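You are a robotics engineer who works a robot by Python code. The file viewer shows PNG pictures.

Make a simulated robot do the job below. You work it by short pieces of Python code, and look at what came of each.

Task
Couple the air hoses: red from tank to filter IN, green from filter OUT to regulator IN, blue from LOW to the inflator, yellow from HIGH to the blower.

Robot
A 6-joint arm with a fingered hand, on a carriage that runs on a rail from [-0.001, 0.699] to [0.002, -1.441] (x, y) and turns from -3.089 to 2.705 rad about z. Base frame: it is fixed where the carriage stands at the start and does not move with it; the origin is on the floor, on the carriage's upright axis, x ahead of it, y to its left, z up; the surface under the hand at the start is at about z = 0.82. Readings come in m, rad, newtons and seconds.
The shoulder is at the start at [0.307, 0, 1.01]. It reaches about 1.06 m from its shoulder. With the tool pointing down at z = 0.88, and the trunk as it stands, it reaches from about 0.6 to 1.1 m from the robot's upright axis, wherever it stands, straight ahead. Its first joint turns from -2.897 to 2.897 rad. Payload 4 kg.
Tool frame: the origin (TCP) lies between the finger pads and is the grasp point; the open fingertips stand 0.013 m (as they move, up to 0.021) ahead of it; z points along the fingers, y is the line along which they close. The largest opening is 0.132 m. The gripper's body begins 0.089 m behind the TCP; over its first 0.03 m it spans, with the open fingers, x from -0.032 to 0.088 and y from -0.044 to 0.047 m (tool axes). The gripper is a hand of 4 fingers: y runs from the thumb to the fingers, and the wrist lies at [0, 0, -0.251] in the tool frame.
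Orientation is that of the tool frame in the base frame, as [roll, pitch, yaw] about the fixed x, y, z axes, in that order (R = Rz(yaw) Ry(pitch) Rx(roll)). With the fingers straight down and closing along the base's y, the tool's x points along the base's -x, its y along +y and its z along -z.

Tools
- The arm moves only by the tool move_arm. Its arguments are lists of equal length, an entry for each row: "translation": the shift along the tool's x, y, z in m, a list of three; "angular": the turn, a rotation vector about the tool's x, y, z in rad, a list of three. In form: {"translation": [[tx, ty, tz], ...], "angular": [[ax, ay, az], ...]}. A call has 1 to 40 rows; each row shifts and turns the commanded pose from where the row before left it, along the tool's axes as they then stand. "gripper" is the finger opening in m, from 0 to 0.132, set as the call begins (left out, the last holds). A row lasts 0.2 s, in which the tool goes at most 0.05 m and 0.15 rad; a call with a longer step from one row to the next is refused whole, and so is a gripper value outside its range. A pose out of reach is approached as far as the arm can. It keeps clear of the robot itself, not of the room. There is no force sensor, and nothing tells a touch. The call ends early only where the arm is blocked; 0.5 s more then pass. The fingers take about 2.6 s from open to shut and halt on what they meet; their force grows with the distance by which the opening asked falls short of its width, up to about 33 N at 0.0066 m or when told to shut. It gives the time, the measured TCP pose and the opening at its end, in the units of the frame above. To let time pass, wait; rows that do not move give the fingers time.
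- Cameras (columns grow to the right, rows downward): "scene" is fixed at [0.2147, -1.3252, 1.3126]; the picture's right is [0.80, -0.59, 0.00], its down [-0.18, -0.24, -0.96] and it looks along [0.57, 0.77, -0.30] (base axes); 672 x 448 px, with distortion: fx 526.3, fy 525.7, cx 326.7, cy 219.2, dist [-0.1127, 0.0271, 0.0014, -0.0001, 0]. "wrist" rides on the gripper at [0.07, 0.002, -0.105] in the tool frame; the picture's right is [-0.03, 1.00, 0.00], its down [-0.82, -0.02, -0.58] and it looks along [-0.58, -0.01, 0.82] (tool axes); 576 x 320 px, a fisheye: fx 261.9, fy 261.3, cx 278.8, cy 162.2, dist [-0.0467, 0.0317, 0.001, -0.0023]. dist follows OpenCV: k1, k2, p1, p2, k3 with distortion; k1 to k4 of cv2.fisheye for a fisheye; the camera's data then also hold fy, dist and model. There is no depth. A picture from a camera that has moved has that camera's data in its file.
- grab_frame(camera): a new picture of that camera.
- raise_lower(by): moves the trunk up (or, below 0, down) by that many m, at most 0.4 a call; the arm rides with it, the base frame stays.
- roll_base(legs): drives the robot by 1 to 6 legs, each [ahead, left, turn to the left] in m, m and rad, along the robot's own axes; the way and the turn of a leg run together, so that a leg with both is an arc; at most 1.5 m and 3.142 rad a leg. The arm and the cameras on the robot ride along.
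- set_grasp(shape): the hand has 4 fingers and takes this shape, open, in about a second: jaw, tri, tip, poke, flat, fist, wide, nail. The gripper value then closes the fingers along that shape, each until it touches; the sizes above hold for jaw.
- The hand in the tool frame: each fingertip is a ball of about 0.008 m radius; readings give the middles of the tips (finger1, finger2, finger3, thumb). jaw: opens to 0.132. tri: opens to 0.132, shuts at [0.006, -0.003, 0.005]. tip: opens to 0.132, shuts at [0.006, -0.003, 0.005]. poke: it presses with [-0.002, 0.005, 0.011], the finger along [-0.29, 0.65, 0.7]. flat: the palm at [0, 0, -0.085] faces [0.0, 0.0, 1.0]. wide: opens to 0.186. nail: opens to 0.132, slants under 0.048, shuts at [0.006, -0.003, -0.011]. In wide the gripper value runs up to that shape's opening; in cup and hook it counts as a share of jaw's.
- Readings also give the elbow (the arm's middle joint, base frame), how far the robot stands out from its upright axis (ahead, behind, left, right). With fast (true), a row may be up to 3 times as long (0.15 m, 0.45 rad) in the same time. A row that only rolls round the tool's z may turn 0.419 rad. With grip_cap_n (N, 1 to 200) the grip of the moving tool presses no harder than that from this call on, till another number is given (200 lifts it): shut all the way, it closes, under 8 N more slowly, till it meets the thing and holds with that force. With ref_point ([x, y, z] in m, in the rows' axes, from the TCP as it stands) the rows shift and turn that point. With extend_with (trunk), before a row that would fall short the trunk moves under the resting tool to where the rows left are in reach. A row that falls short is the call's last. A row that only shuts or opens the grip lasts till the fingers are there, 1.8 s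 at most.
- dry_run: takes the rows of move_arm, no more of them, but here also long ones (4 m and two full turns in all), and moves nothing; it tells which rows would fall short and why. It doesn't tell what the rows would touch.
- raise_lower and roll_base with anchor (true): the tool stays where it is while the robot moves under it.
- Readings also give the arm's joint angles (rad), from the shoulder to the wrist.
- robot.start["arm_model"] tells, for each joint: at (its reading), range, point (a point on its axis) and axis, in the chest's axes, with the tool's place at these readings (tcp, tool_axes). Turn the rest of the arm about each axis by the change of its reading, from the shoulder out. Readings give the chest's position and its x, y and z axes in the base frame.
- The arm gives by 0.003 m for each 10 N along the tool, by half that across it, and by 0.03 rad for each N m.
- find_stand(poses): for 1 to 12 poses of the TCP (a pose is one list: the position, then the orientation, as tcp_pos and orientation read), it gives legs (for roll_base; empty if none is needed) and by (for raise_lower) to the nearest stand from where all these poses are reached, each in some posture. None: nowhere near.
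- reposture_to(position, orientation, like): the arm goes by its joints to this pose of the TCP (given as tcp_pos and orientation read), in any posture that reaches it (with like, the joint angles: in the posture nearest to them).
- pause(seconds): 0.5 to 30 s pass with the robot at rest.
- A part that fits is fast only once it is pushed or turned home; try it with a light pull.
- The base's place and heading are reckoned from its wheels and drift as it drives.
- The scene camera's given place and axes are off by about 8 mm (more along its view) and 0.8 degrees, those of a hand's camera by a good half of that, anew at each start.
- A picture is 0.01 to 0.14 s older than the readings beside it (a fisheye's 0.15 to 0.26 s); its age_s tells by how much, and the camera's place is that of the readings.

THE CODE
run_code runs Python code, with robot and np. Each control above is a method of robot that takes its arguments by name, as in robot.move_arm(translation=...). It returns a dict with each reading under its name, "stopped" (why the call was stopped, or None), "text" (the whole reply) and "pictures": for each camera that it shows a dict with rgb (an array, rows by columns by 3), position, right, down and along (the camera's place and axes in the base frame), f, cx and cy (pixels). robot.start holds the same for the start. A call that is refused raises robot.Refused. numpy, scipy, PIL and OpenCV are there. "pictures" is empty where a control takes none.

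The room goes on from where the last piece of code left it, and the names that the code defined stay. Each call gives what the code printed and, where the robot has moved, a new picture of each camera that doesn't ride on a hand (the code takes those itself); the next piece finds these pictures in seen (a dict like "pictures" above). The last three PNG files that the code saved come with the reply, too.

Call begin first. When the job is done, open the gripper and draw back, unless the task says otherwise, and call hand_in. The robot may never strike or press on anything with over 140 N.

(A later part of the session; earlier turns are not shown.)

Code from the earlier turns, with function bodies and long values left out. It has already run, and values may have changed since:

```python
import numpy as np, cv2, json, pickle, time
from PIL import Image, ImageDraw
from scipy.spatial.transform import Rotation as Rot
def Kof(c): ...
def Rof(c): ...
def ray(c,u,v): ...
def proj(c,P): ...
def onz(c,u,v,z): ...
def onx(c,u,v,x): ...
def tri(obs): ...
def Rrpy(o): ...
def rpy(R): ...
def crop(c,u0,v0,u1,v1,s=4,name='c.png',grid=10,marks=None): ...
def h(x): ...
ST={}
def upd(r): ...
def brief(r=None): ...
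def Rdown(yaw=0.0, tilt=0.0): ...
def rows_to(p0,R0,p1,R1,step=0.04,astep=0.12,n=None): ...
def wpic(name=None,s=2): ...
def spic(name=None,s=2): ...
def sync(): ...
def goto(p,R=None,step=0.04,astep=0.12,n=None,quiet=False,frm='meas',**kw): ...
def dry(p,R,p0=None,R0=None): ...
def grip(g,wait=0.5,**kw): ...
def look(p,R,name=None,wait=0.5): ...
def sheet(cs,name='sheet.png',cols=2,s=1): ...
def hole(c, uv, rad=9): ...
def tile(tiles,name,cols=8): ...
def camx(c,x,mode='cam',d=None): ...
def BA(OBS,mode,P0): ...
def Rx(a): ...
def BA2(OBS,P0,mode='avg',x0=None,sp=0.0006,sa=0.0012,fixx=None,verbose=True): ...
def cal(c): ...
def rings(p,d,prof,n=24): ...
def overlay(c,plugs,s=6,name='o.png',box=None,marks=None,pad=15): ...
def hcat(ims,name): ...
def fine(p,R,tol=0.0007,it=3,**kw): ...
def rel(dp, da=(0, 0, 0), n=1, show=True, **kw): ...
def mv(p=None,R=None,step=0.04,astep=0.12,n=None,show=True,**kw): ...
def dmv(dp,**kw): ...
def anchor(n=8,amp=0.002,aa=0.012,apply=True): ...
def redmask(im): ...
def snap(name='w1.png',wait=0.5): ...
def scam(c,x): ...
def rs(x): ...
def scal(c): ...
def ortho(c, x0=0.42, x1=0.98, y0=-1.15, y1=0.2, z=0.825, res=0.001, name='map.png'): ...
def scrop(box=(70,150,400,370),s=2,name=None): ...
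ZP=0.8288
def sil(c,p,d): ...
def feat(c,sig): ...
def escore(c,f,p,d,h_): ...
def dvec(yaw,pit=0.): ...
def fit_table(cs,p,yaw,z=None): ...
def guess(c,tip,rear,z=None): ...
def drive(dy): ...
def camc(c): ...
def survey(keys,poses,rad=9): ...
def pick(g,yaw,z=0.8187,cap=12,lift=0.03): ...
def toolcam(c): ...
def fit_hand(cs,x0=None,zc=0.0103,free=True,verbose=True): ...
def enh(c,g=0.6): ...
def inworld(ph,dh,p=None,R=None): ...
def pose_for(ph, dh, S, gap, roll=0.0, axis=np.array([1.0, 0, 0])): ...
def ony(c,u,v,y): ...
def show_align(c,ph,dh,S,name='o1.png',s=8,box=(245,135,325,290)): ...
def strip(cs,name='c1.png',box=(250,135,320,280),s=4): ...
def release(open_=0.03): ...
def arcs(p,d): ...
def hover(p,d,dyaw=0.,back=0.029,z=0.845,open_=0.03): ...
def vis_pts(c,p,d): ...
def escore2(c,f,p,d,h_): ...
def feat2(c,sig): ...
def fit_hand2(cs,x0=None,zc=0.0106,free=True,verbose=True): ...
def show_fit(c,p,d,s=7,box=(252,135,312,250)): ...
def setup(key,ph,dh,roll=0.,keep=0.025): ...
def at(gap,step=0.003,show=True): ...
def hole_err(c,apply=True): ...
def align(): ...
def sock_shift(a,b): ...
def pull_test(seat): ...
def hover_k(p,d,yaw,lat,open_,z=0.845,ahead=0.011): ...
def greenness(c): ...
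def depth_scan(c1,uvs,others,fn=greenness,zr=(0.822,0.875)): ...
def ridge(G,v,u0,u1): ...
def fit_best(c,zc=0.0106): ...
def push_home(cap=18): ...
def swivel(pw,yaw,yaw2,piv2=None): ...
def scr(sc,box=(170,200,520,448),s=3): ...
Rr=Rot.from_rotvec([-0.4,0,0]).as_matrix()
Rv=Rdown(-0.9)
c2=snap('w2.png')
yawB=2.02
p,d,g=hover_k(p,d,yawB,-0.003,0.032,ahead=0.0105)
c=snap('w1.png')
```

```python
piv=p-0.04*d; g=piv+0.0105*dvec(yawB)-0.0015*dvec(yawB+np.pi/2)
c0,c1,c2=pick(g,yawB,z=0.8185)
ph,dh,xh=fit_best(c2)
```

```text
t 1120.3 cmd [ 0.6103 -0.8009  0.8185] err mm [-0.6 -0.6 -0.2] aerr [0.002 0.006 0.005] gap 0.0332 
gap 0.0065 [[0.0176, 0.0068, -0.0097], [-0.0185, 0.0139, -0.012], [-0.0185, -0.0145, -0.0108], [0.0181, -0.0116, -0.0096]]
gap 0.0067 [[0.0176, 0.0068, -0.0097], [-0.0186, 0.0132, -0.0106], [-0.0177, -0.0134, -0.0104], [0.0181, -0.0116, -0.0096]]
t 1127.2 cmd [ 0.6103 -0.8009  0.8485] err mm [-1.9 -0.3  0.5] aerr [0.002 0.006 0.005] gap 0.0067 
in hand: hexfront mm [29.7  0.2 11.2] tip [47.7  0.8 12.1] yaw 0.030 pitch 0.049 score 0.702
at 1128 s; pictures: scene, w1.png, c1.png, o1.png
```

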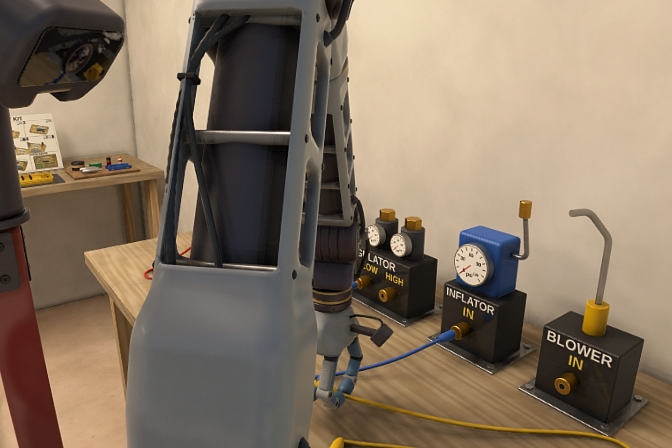

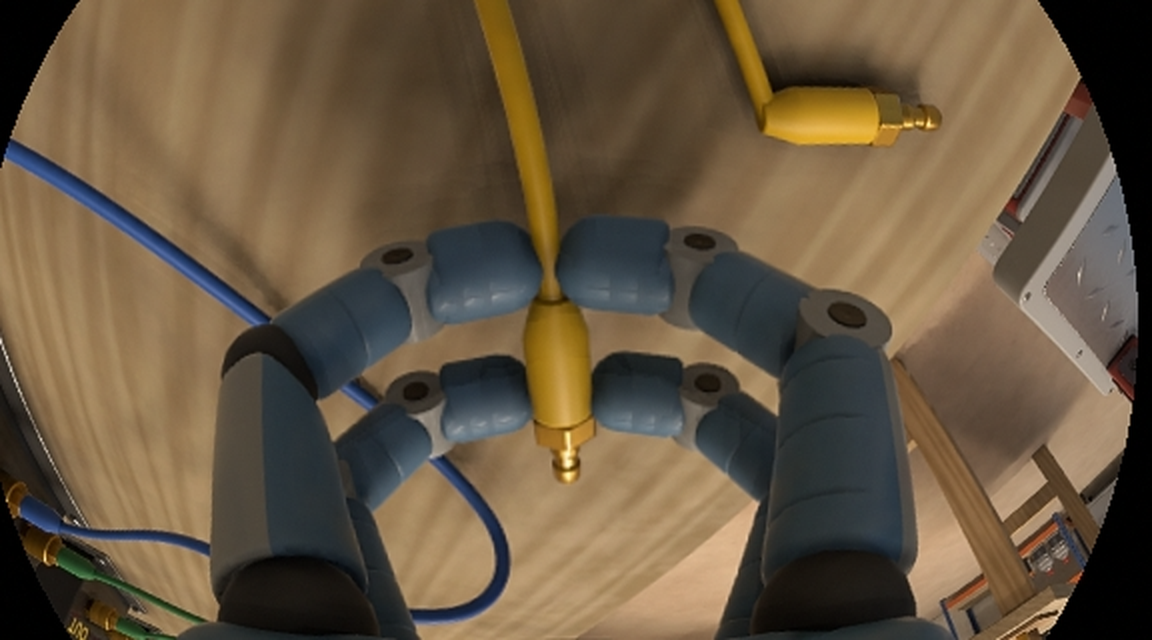

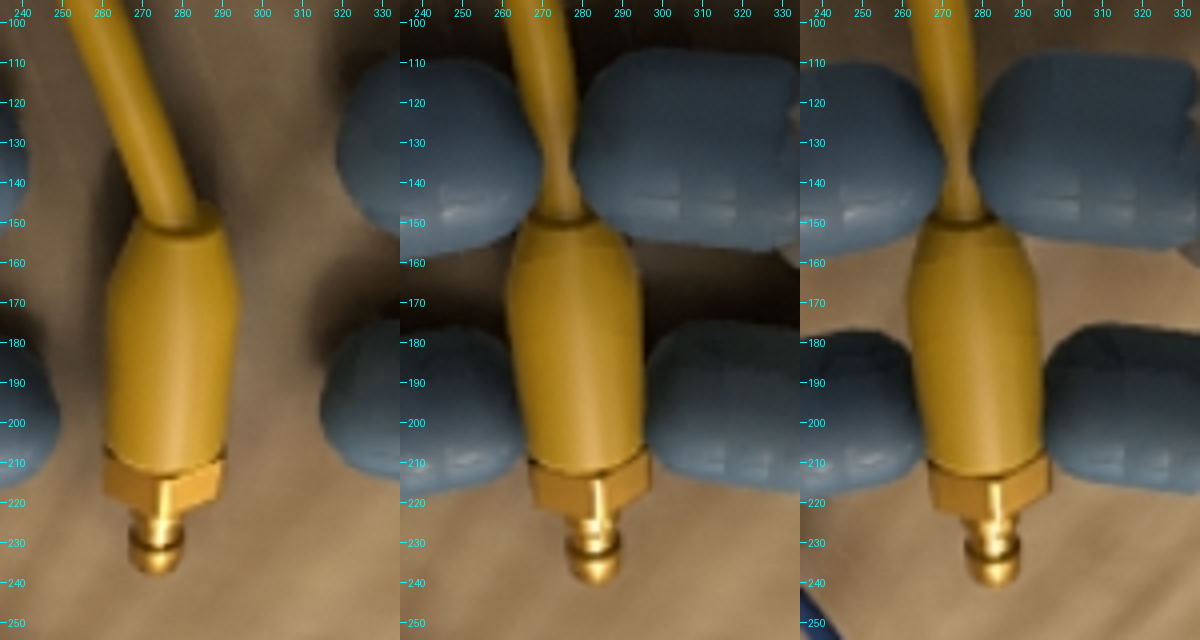

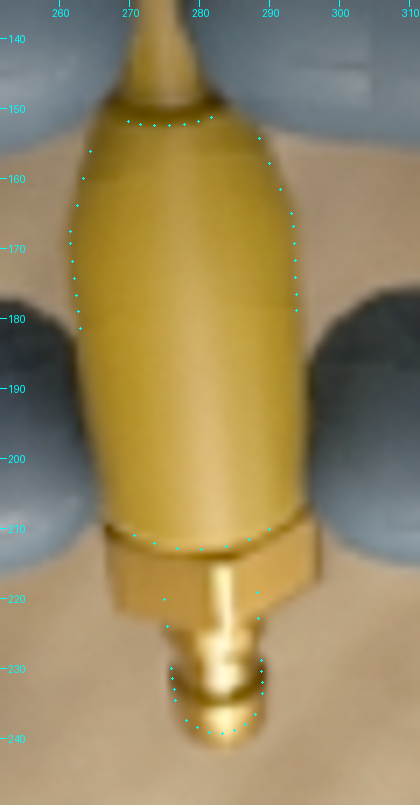

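```python
mv([0.635,-0.82,0.97],Rdown(1.85),step=0.012); s1=spic(); c1=wpic('w2.png')
mv([0.69,-0.87,1.08],Rdown(1.6),step=0.012); c=snap('w1.png'); s2=spic()
```

```text
t 1130.3 cmd [ 0.635 -0.82   0.97 ] err mm [-1.8  0.5  0.9] aerr [ 0.004 -0.     0.003] gap 0.0066 
t 1133.3 cmd [ 0.69 -0.87  1.08] err mm [ 0.9 -1.3 -0.1] aerr [0.003 0.006 0.005] gap 0.0066
at 1135 s; pictures: scene, w2.png, w1.png
```

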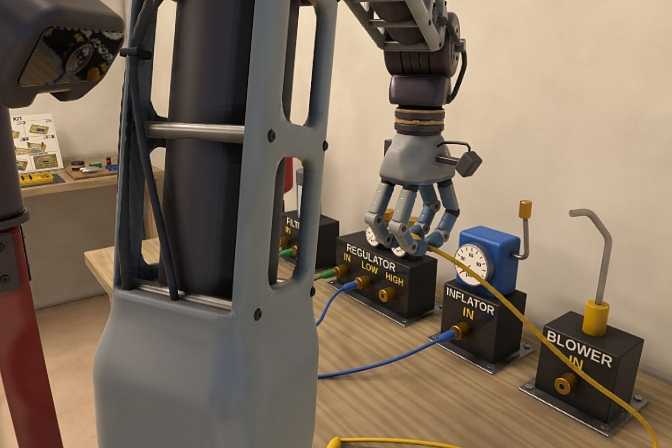

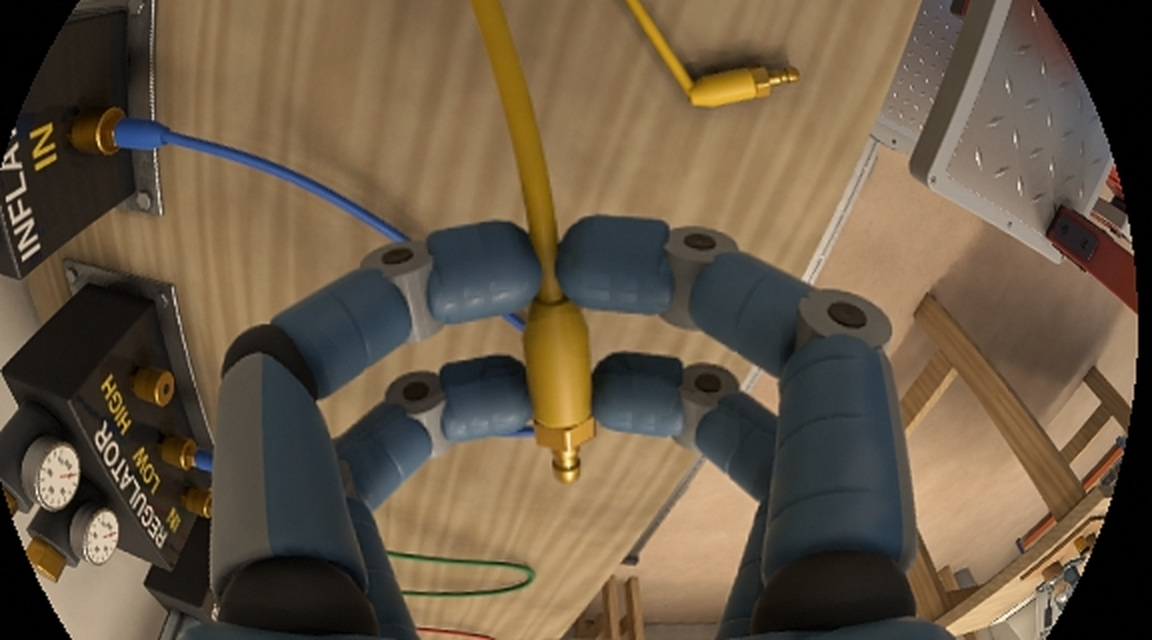

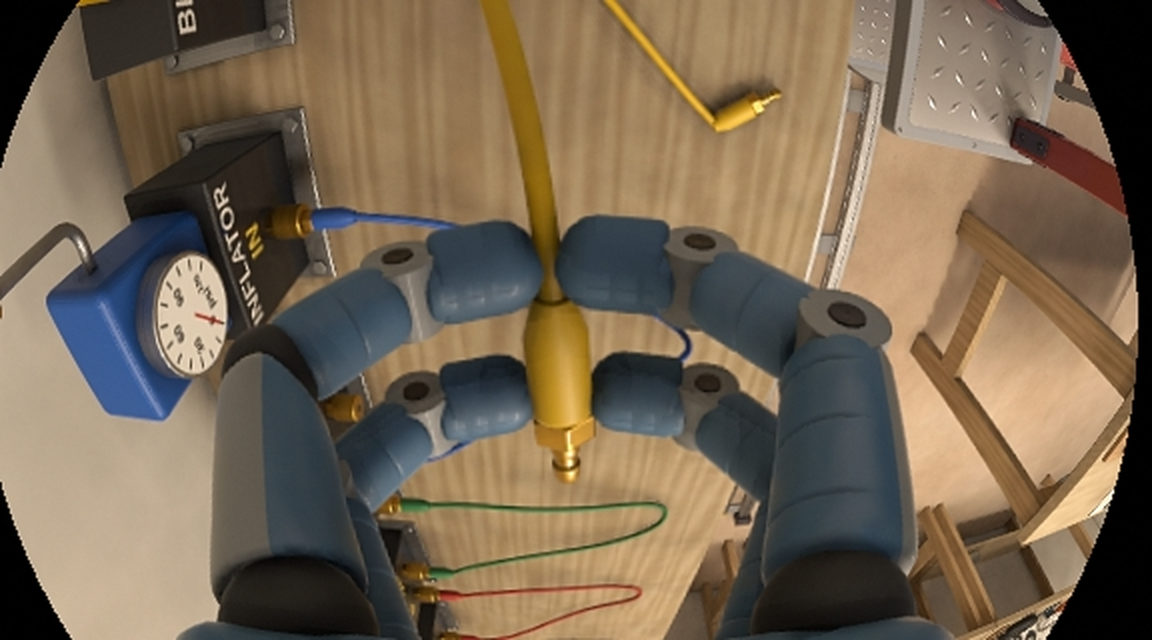

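```python
mv([0.74,-0.91,1.20],Rdown(1.35),step=0.012,astep=0.05); s1=spic(); c1=wpic('w2.png')
mv([0.77,-0.94,1.30],Rdown(0.9),step=0.010,astep=0.05); c=snap('w1.png'); s2=spic()
Image.fromarray(s1['rgb']).save('s1.png')
```

```text
t 1137.6 cmd [ 0.74 -0.91  1.2 ] err mm [-0.2 -2.5  0.3] aerr [0.005 0.001 0.002] gap 0.0063 
t 1141.0 cmd [ 0.77 -0.94  1.3 ] err mm [-0.6 -1.9 -0.5] aerr [ 0.007 -0.001  0.006] gap 0.0063
at 1143 s; pictures: scene, w2.png, w1.png, s1.png
```

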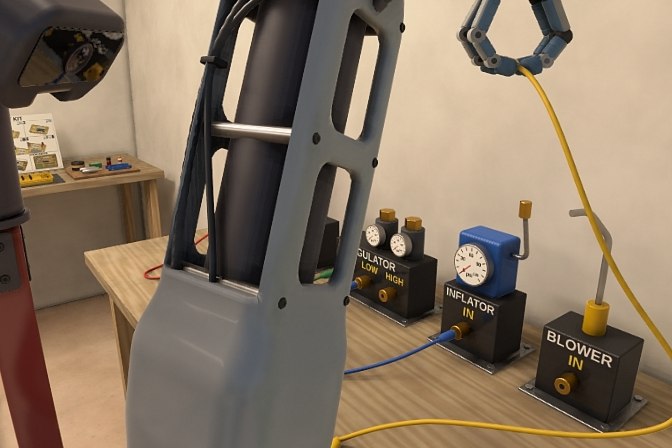

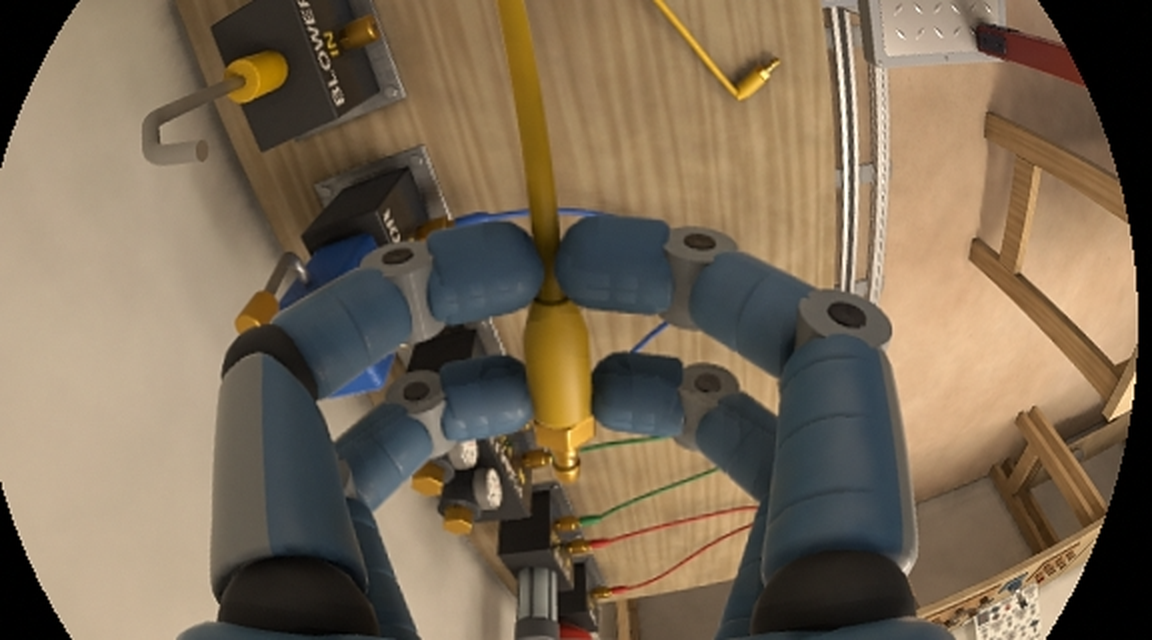

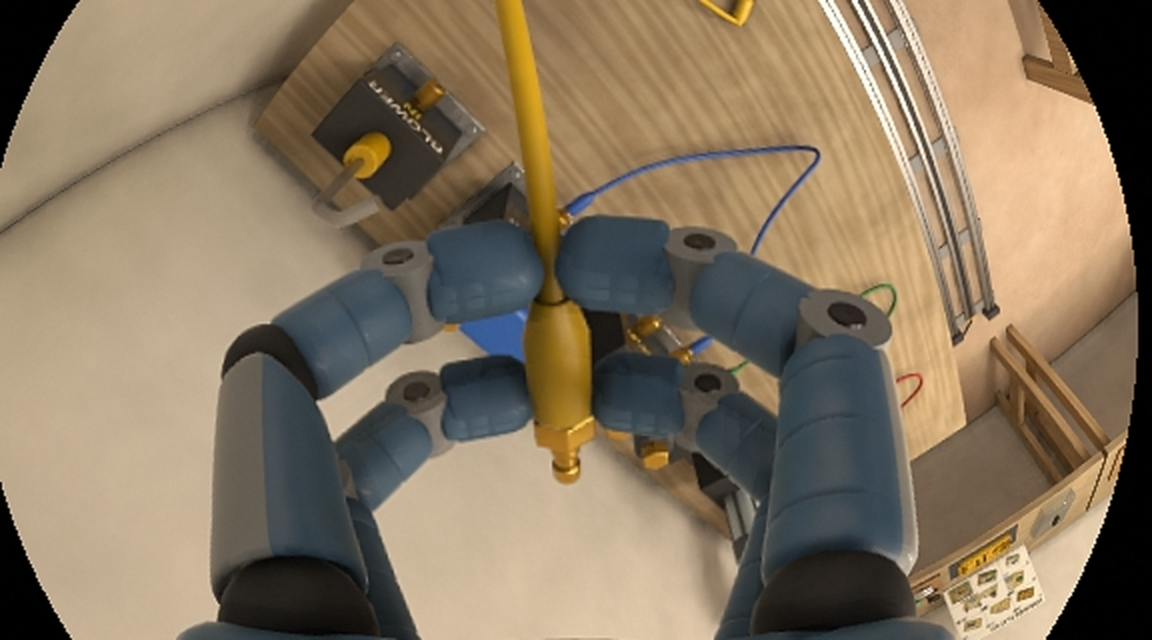

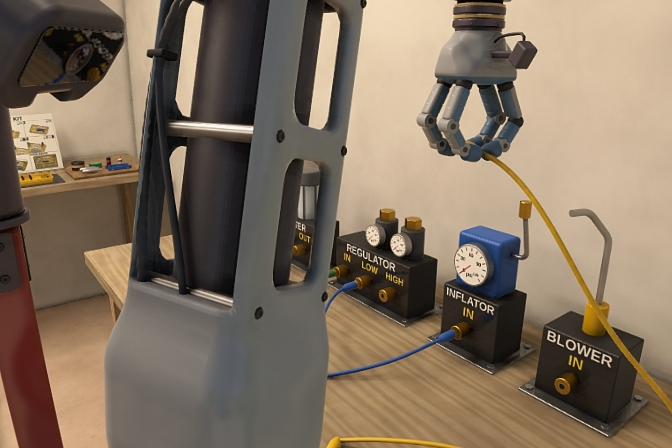

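```python
print(ST['r']['chest position'])
upd(robot.raise_lower(by=0.08)); s0=spic()
upd(robot.raise_lower(by=0.08)); sync(); brief(); s1=spic()
c=snap('w1.png'); print(ST['r']['chest position'])
```

```text
[0.3078, -1.0907, 1.0102]
t 1149.3 p [0.7698, -0.9409, 1.4598] o [3.138, 0.006, -2.236] gap 0.0054 stopped None q [-0.255, 0.429, 0.0, 0.775, 0.007, 1.936, -2.201]
[0.2409, -1.0909, 1.1698]
at 1150 s; pictures: scene, w1.png
```

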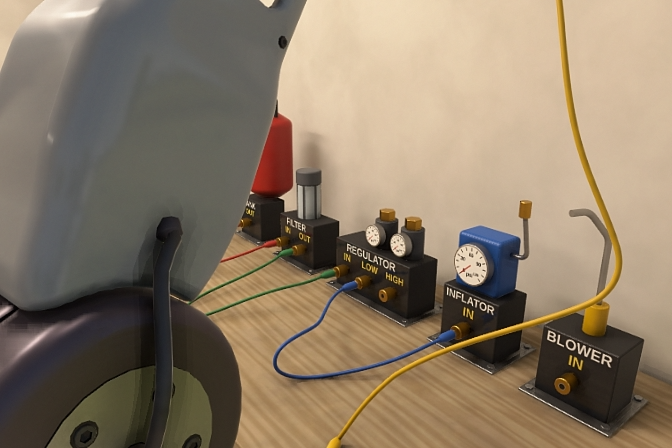

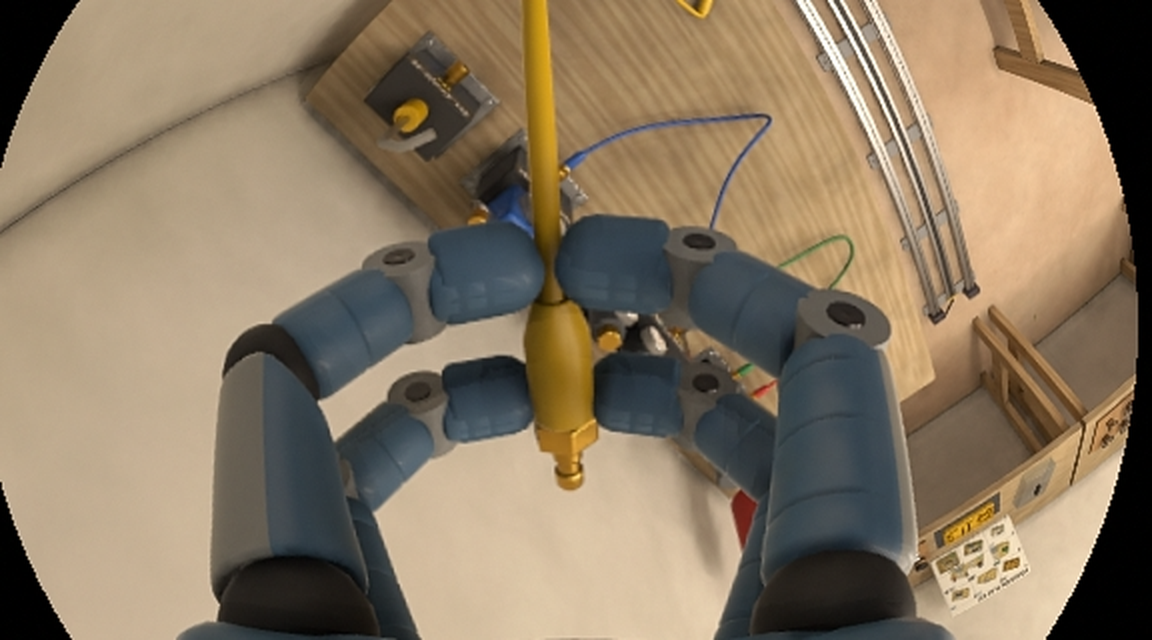

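```python
def Rup(yaw,th): return Rot.from_rotvec(-th*dvec(yaw+np.pi/2)).as_matrix()@Rdown(yaw)
mv([0.78,-0.96,1.48],Rup(0.7,0.5),step=0.008,astep=0.05); s1=spic()
mv([0.79,-0.98,1.58],Rup(0.4,0.8),step=0.006,astep=0.04); c=snap('w1.png'); s2=spic()
Image.fromarray(s1['rgb']).save('s1.png'); print(ST['r']['joint angles'])
```

```text
t 1153.5 cmd [ 0.78 -0.96  1.48] err mm [0.5 0.1 0.6] aerr [-0.006  0.    -0.005] gap 0.005 
t 1157.7 cmd [ 0.79 -0.98  1.58] err mm [-0.4  1.1 -0.8] aerr [-0.004  0.003  0.002] gap 0.0049 
[-0.091, 0.01, 0.0, 1.222, 0.227, 1.145, -1.876]
at 1158 s; pictures: scene, w1.png, s1.png
```

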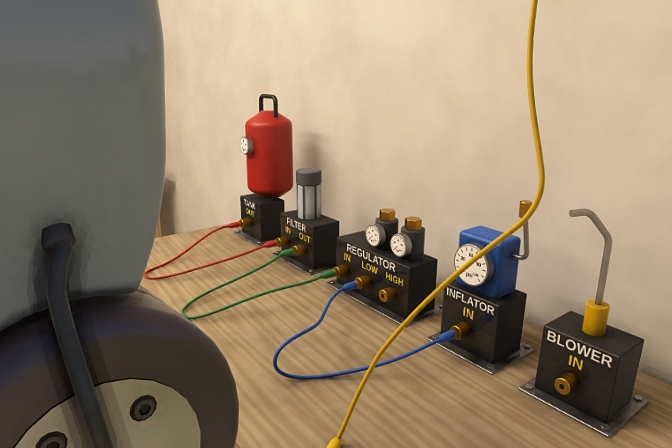

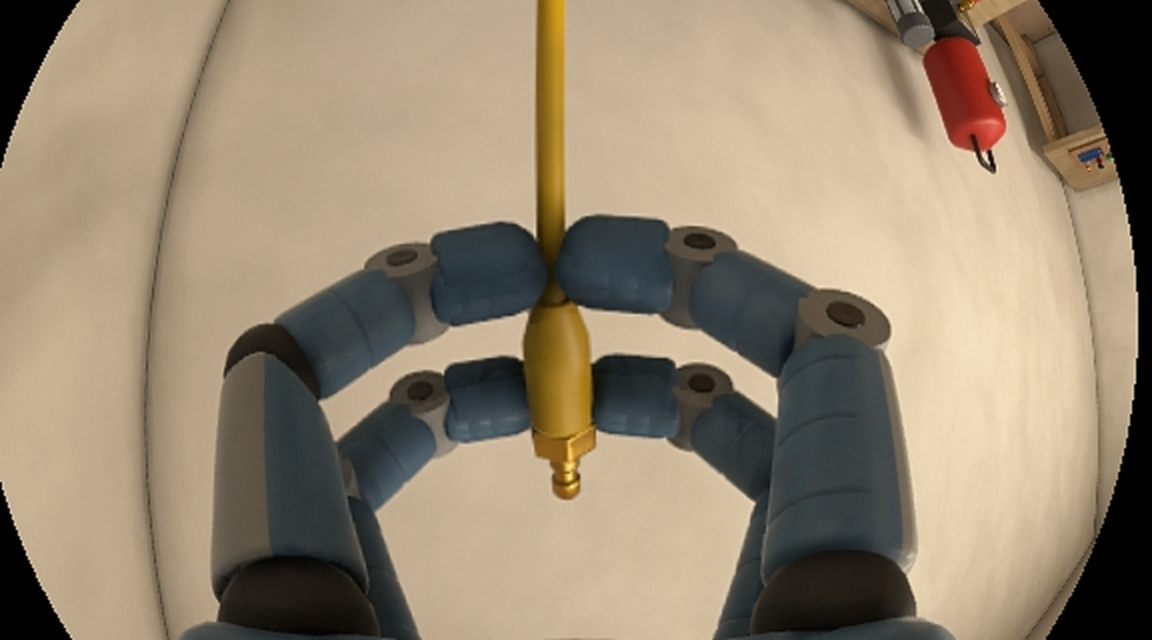

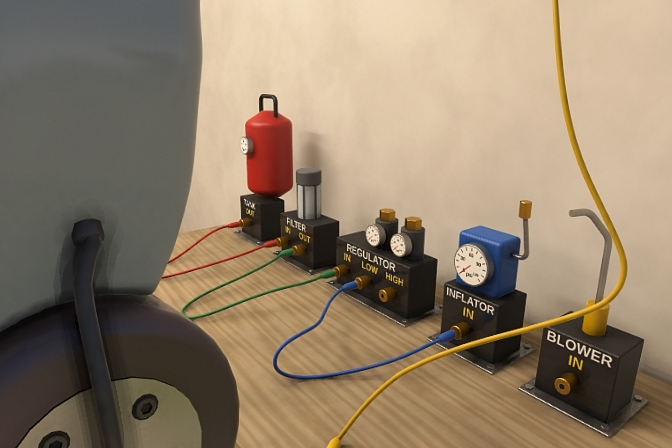

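```python
mv([0.80,-0.99,1.65],Rup(0.2,1.3),step=0.008,astep=0.06); s1=spic()
mv([0.80,-1.00,1.70],Rup(0.0,1.35),step=0.006,astep=0.04); c=wpic('w1.png'); s2=spic()
Image.fromarray(s1['rgb']).save('s1.png'); print(ST['r']['joint angles'])
```

```text
t 1160.5 cmd [ 0.8  -0.99  1.65] err mm [ 1.5  0.1 -0.4] aerr [-0.003  0.003 -0.003] gap 0.0049 
t 1163.0 cmd [ 0.8 -1.   1.7] err mm [ 0.  -1.1 -0.4] aerr [-0.002 -0.002 -0.002] gap 0.0049 
[-0.267, -0.129, 0.0, 1.368, -0.499, 0.618, -1.091]
at 1164 s; pictures: scene, w1.png, s1.png
```

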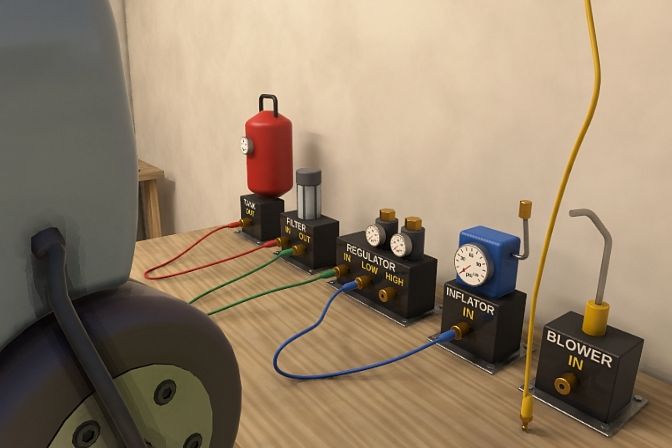

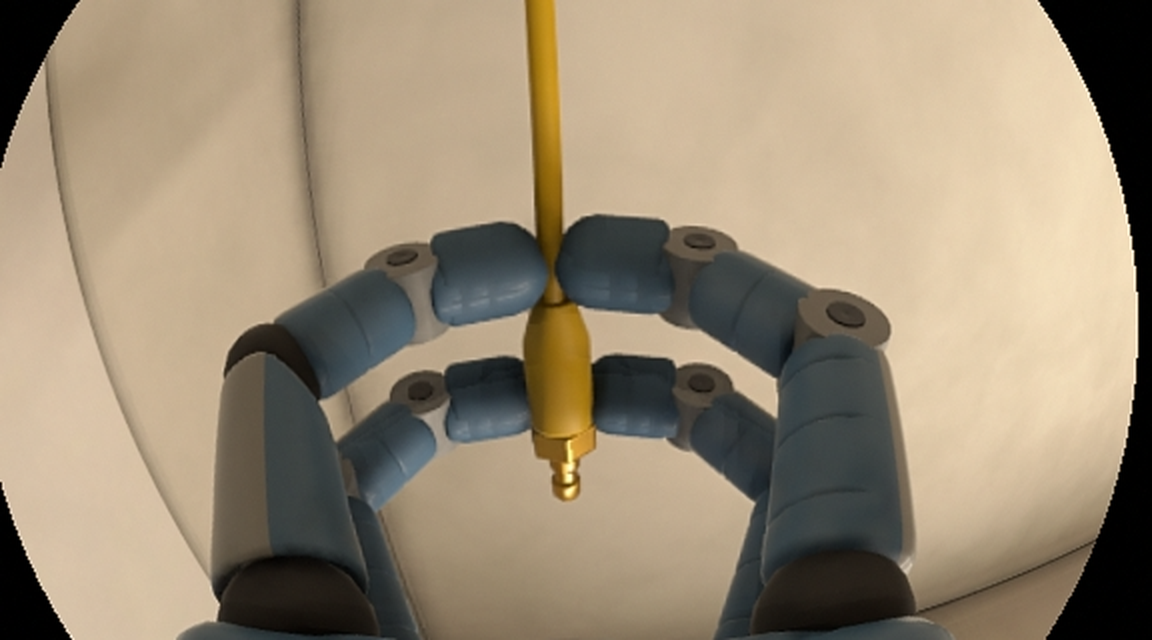

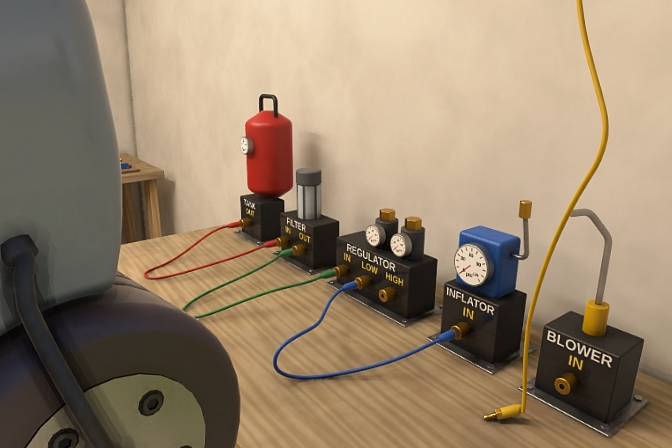

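```python
mv([0.77,-1.00,1.71],Rup(0.0,1.35),step=0.008)
r=upd(robot.roll_base(legs=[[0,0.2,0]],anchor=True)); sync(); brief(); print(r['robot x, y, heading'])
s1=spic()
print(dry([0.775,-1.05,1.70],Rup(-1.0,1.15)))
```

```text
t 1168.5 cmd [ 0.77 -1.    1.71] err mm [ 0.9 -1.  -1.8] aerr [-0.002 -0.002 -0.002] gap 0.0049 
t 1175.8 p [0.7714, -0.9958, 1.7085] o [-3.132, 1.352, -3.133] gap 0.005 stopped None q [0.382, -0.173, 0.0, 1.384, 0.579, 0.677, -2.126]
[0.0027, -0.8937, 0.021]
every row is in reach
fingertips at the last pose, as now bent (base frame): [[0.772, -1.033, 1.688], [0.782, -1.041, 1.722], [0.762, -1.054, 1.722], [0.757, -1.041, 1.689]]
at 1176 s; pictures: scene
```

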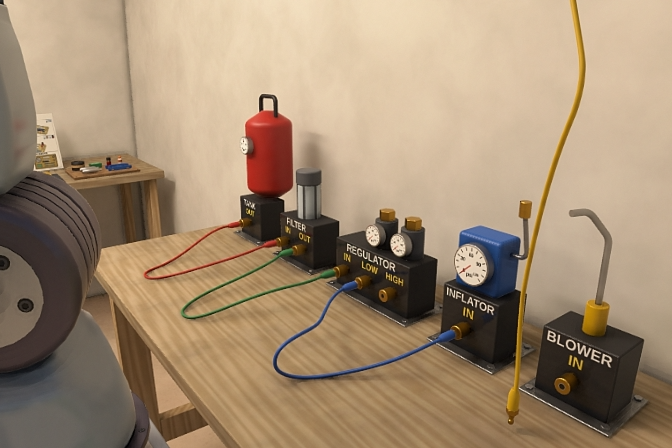

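```python
mv([0.775,-1.03,1.71],Rup(-0.55,1.3),step=0.006,astep=0.05); s1=spic()
mv([0.78,-1.06,1.705],Rup(-1.1,1.2),step=0.006,astep=0.05); c=snap('w1.png',wait=1.0); s2=spic()
Image.fromarray(s1['rgb']).save('s1.png'); print(ST['r']['joint angles'])
```

```text
t 1182.4 cmd [ 0.775 -1.03   1.71 ] err mm [ 0.5 -1.4 -1.2] aerr [-0.001 -0.007 -0.002] gap 0.0008 
t 1185.5 cmd [ 0.78  -1.06   1.705] err mm [-1.7  0.3  0.9] aerr [0.002 0.    0.001] gap 0.0009 
[-0.065, 0.208, 0.0, 0.845, -1.056, 1.445, -0.625]
at 1187 s; pictures: scene, w1.png, s1.png
```

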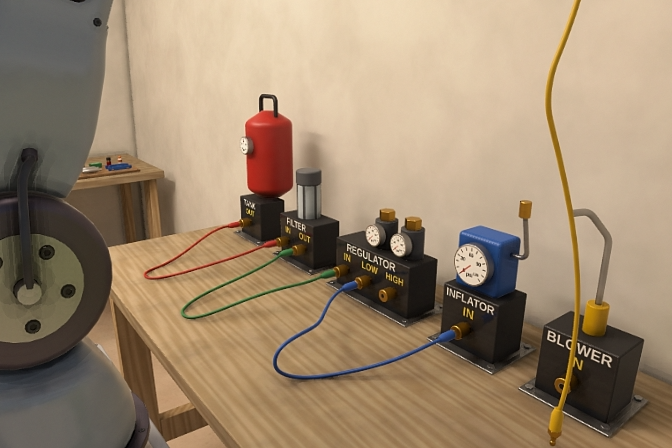

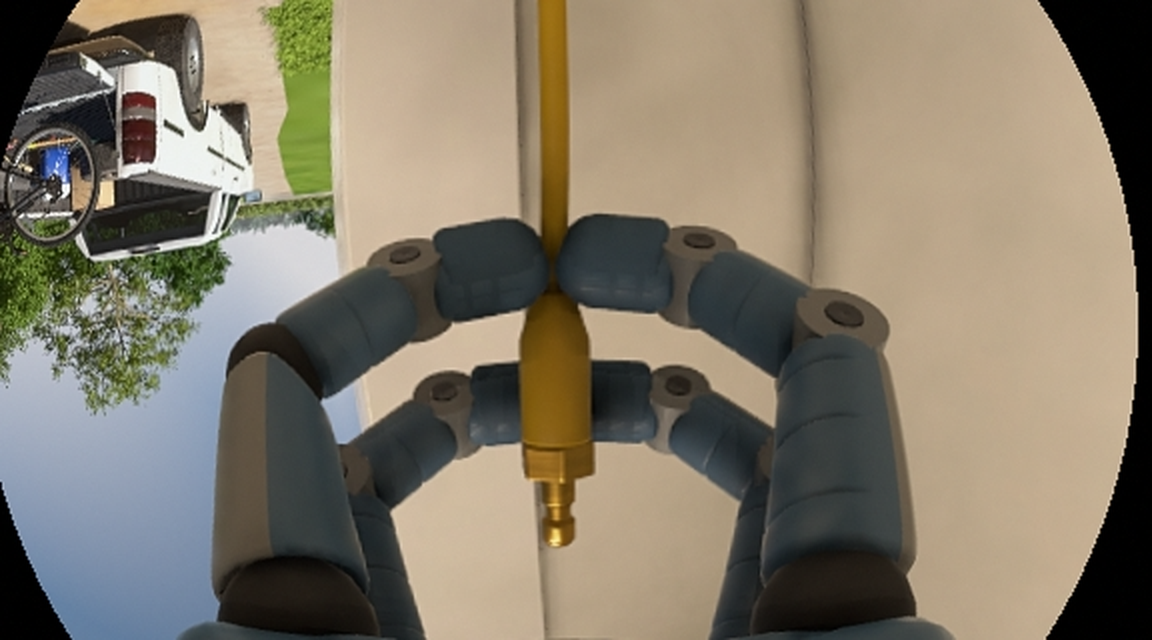

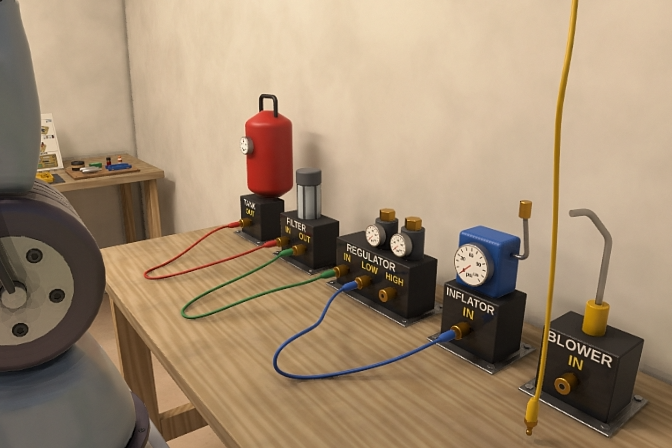

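```python
mv([0.735,-1.03,1.665],Rup(-1.1,1.2),step=0.008,astep=0.05); s1=spic()
mv([0.71,-1.0,1.56],Rup(-1.1,1.15),step=0.012,astep=0.05); c=wpic('w1.png'); s2=spic()
Image.fromarray(s1['rgb']).save('s1.png'); print(ST['r']['joint angles'])
```

```text
t 1190.4 cmd [ 0.735 -1.03   1.665] err mm [0.6 1.1 0.3] aerr [-0.     0.001 -0.001] gap 0.0009 
t 1192.9 cmd [ 0.71 -1.    1.56] err mm [-0.7 -2.5  2.6] aerr [0.003 0.001 0.003] gap 0.0009 
[-0.225, -0.087, 0.0, 1.58, -1.124, 1.4, -0.168]
at 1194 s; pictures: scene, w1.png, s1.png
```

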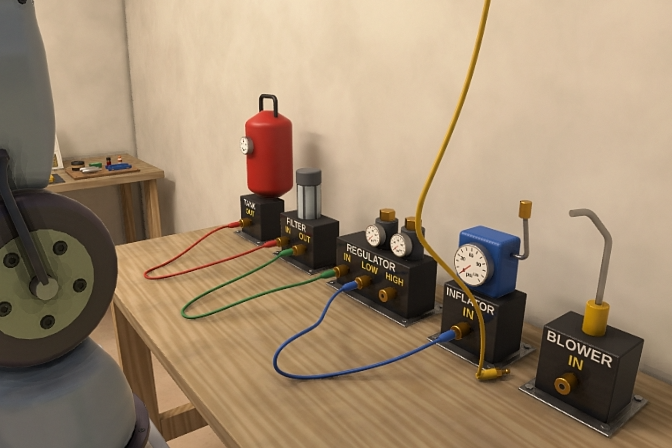

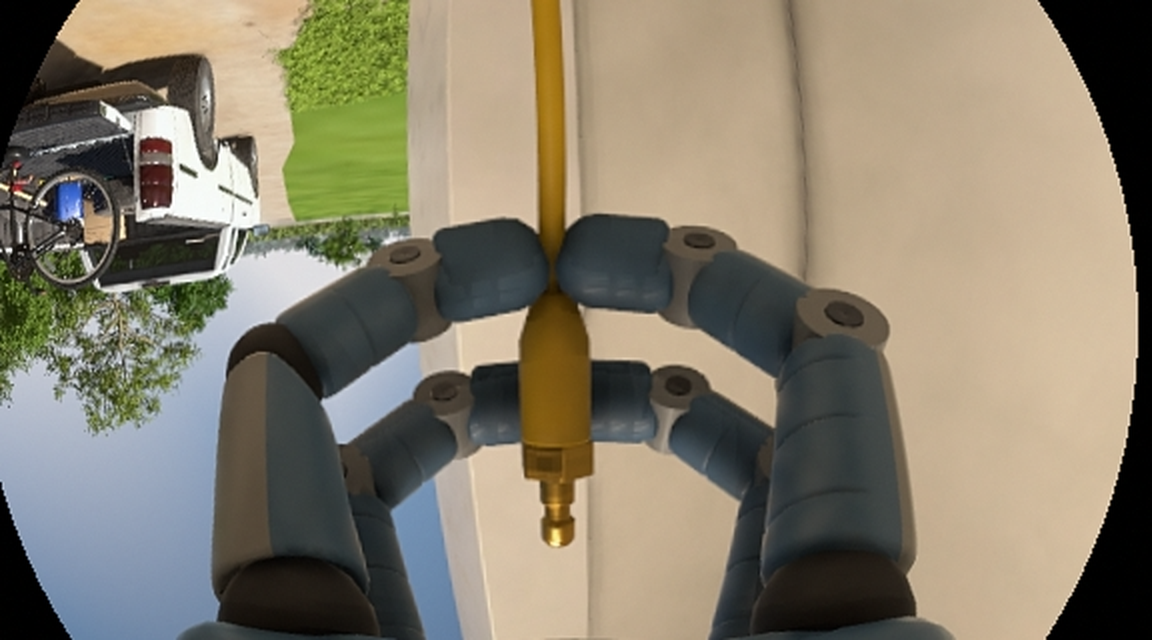

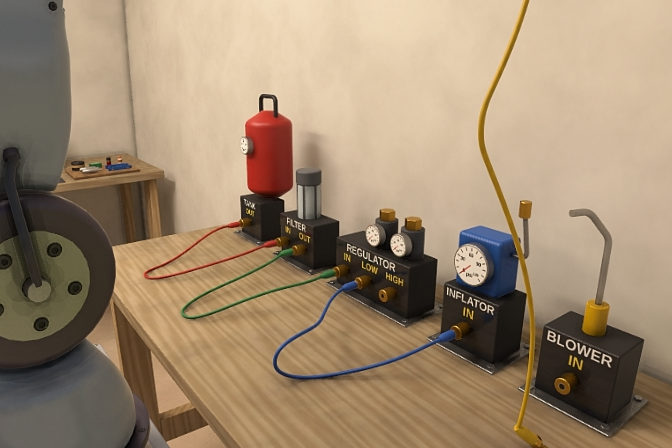

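```python
sc=scal(s2)
print(onz(sc,481,377,0.829),onz(sc,509,372,0.829))
sc1=scal(s1); print(onz(sc1,517,430,0.835),onz(sc1,545,444,0.825))
scr(s2,box=(380,180,620,440),s=4).save('s1.png')
```

```text
[ 0.8496 -0.887   0.829 ] [ 0.8975 -0.9061  0.829 ]
[ 0.7782 -1.0048  0.835 ] [ 0.7951 -1.0391  0.825 ]
at 1194 s; pictures: s1.png
```

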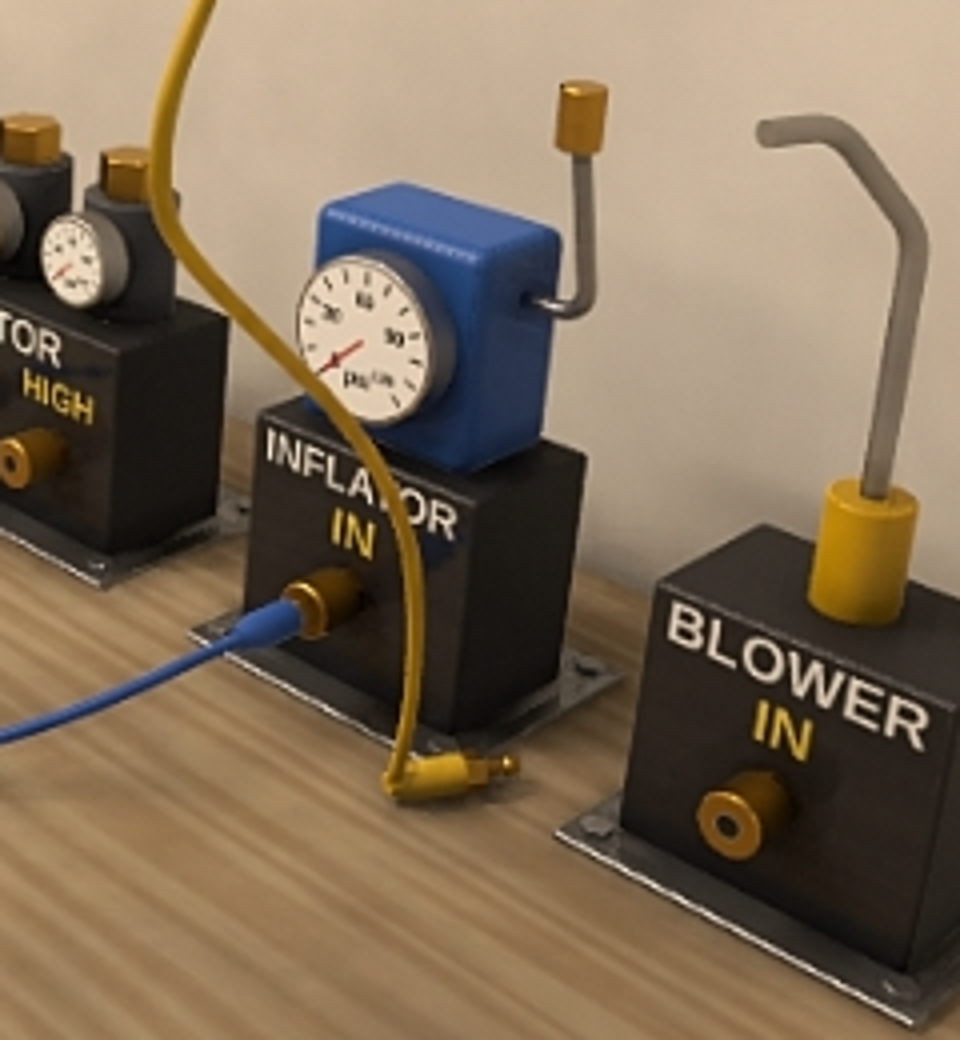

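```python
mv([0.72,-0.93,1.50],Rup(-0.9,1.05),step=0.015,astep=0.05)
upd(robot.raise_lower(by=-0.16)); sync(); brief(); print(ST['r']['chest position']); s1=spic()
mv([0.75,-0.80,1.20],Rup(-0.5,0.7),step=0.015,astep=0.05); c=wpic('w1.png'); s2=spic()
Image.fromarray(s1['rgb']).save('s1.png'); print(ST['r']['joint angles'])
```

```text
t 1196.9 cmd [ 0.72 -0.93  1.5 ] err mm [-0.3 -0.1  0.9] aerr [0.008 0.001 0.001] gap 0.0 
t 1199.5 p [0.7198, -0.9308, 1.3427] o [3.133, 1.041, 2.236] gap 0.0 stopped None q [-0.408, -0.267, 0.0, 1.843, -1.03, 1.358, -0.115]
[0.3084, -0.8871, 1.0108]
t 1202.9 cmd [ 0.75 -0.8   1.2 ] err mm [-0.3 -0.9 -2.7] aerr [-0.006 -0.     0.001] gap 0.0 
[-0.483, -0.173, 0.0, 1.974, -0.691, 1.037, -0.3]
at 1203 s; pictures: scene, w1.png, s1.png
```

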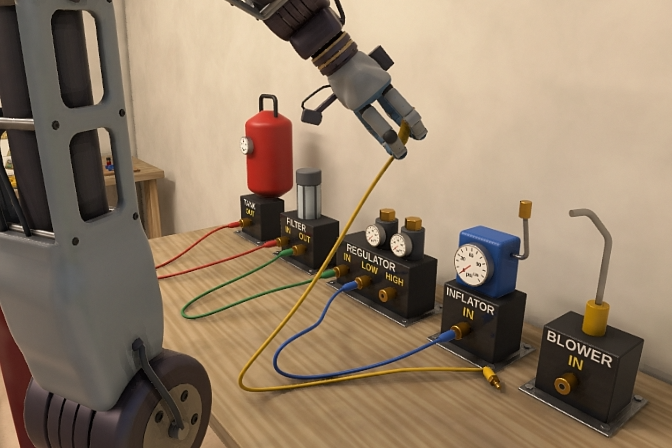

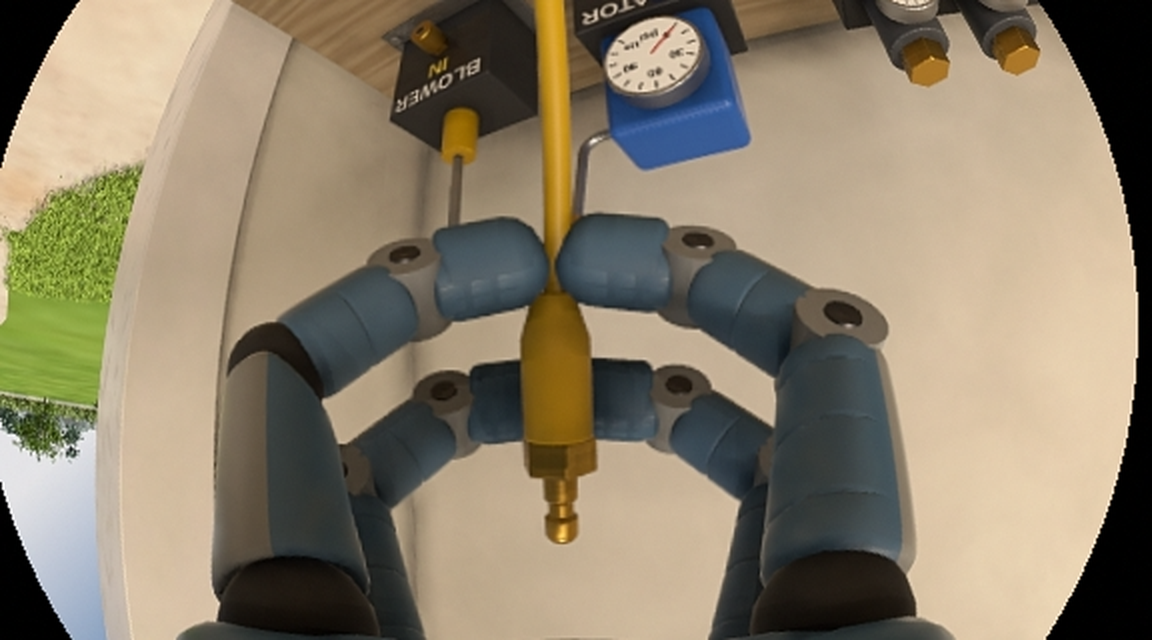

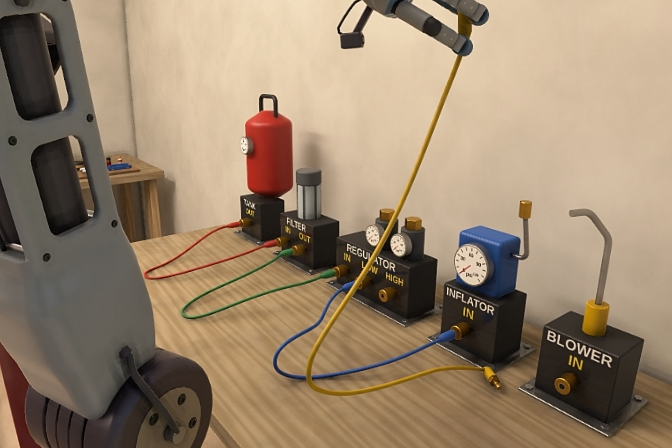

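```python
mv([0.77,-0.73,1.05],Rup(-0.2,0.45),step=0.015,astep=0.05); s1=spic()
mv([0.78,-0.68,0.90],Rup(0.0,0.1),step=0.015,astep=0.05); c=wpic('w1.png'); s2=spic()
Image.fromarray(s1['rgb']).save('s1.png'); print(ST['r']['joint angles'])
```

```text
t 1205.7 cmd [ 0.77 -0.73  1.05] err mm [-0.6 -1.2 -3.4] aerr [-0.01  -0.003 -0.004] gap 0.0 
t 1208.3 cmd [ 0.78 -0.68  0.9 ] err mm [ 2.7 -2.6 -5.4] aerr [-0.011  0.002  0.002] gap 0.0 
[-0.41, 0.398, 0.0, 1.967, -0.08, 0.691, -1.08]
at 1208 s; pictures: scene, w1.png, s1.png
```

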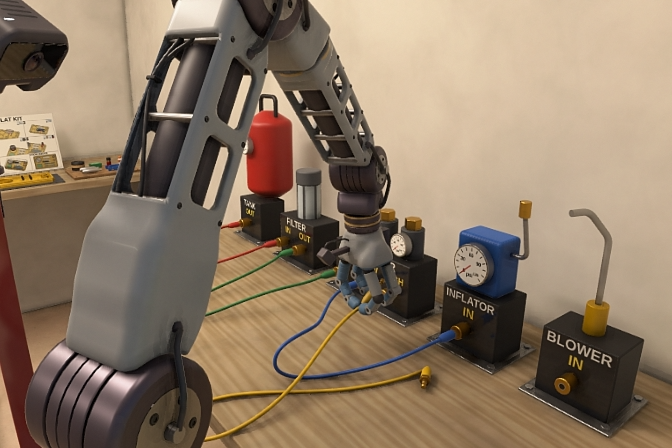

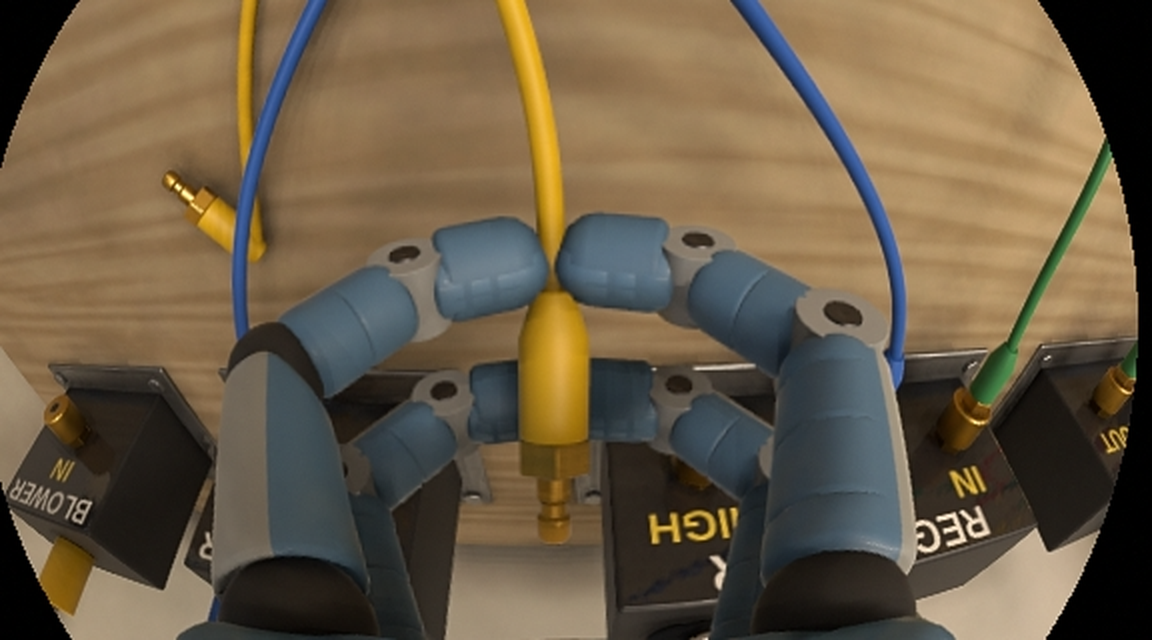

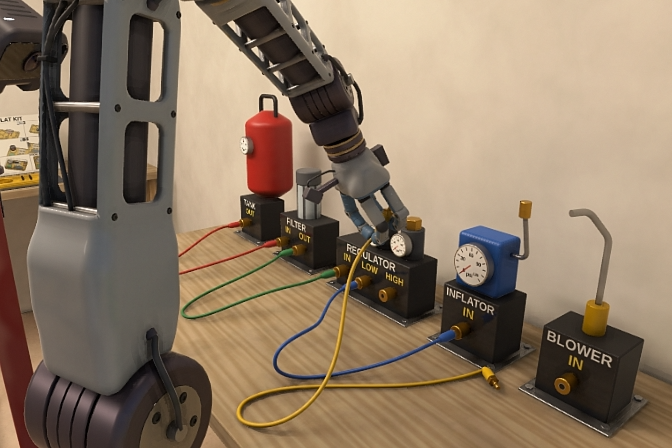

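```python
mv([0.79,-0.68,0.86],Rdown(0.0),step=0.012,astep=0.05); anchor(6)
mv([0.79,-0.68,0.83],Rdown(0.0),step=0.01); mv([0.79,-0.68,0.8195],step=0.005); c0=snap(None)
grip(0.012,wait=0.5,grip_cap_n=5); c1=snap(None)
grip(0.020,wait=0.5); c2=snap('w1.png')
hcat([crop(c,225,95,345,285,s=3,name=None) for c in (c0,c1,c2)],'c1.png')
```

```text
t 1209.6 cmd [ 0.79 -0.68  0.86] err mm [ 1.1 -3.  -4.7] aerr [-0.007 -0.004  0.005] gap 0.0 
anchor mean mm [ 1.37 -3.32 -3.97] rad [-0.0055 -0.004  -0.0026] sd [0.59 0.54 0.97] [0.0011 0.0006 0.0022]
t 1213.9 cmd [ 0.79 -0.68  0.83] err mm [ 0.5  0.1 -0.4] aerr [-0.008 -0.004 -0.005] gap 0.0 
t 1214.9 cmd [ 0.79   -0.68    0.8195] err mm [-0.3  0.5 -0.9] aerr [-0.008 -0.004 -0.005] gap 0.0 
gap 0.0124 [[0.0177, 0.0143, -0.0108], [-0.0178, 0.0153, -0.0101], [-0.0173, -0.0145, -0.0108], [0.0181, -0.014, -0.011]]
gap 0.0196 [[0.0181, 0.0181, -0.0109], [-0.0181, 0.0174, -0.0105], [-0.0172, -0.0184, -0.0112], [0.0182, -0.0176, -0.0109]]
at 1220 s; pictures: scene, w1.png, c1.png
```

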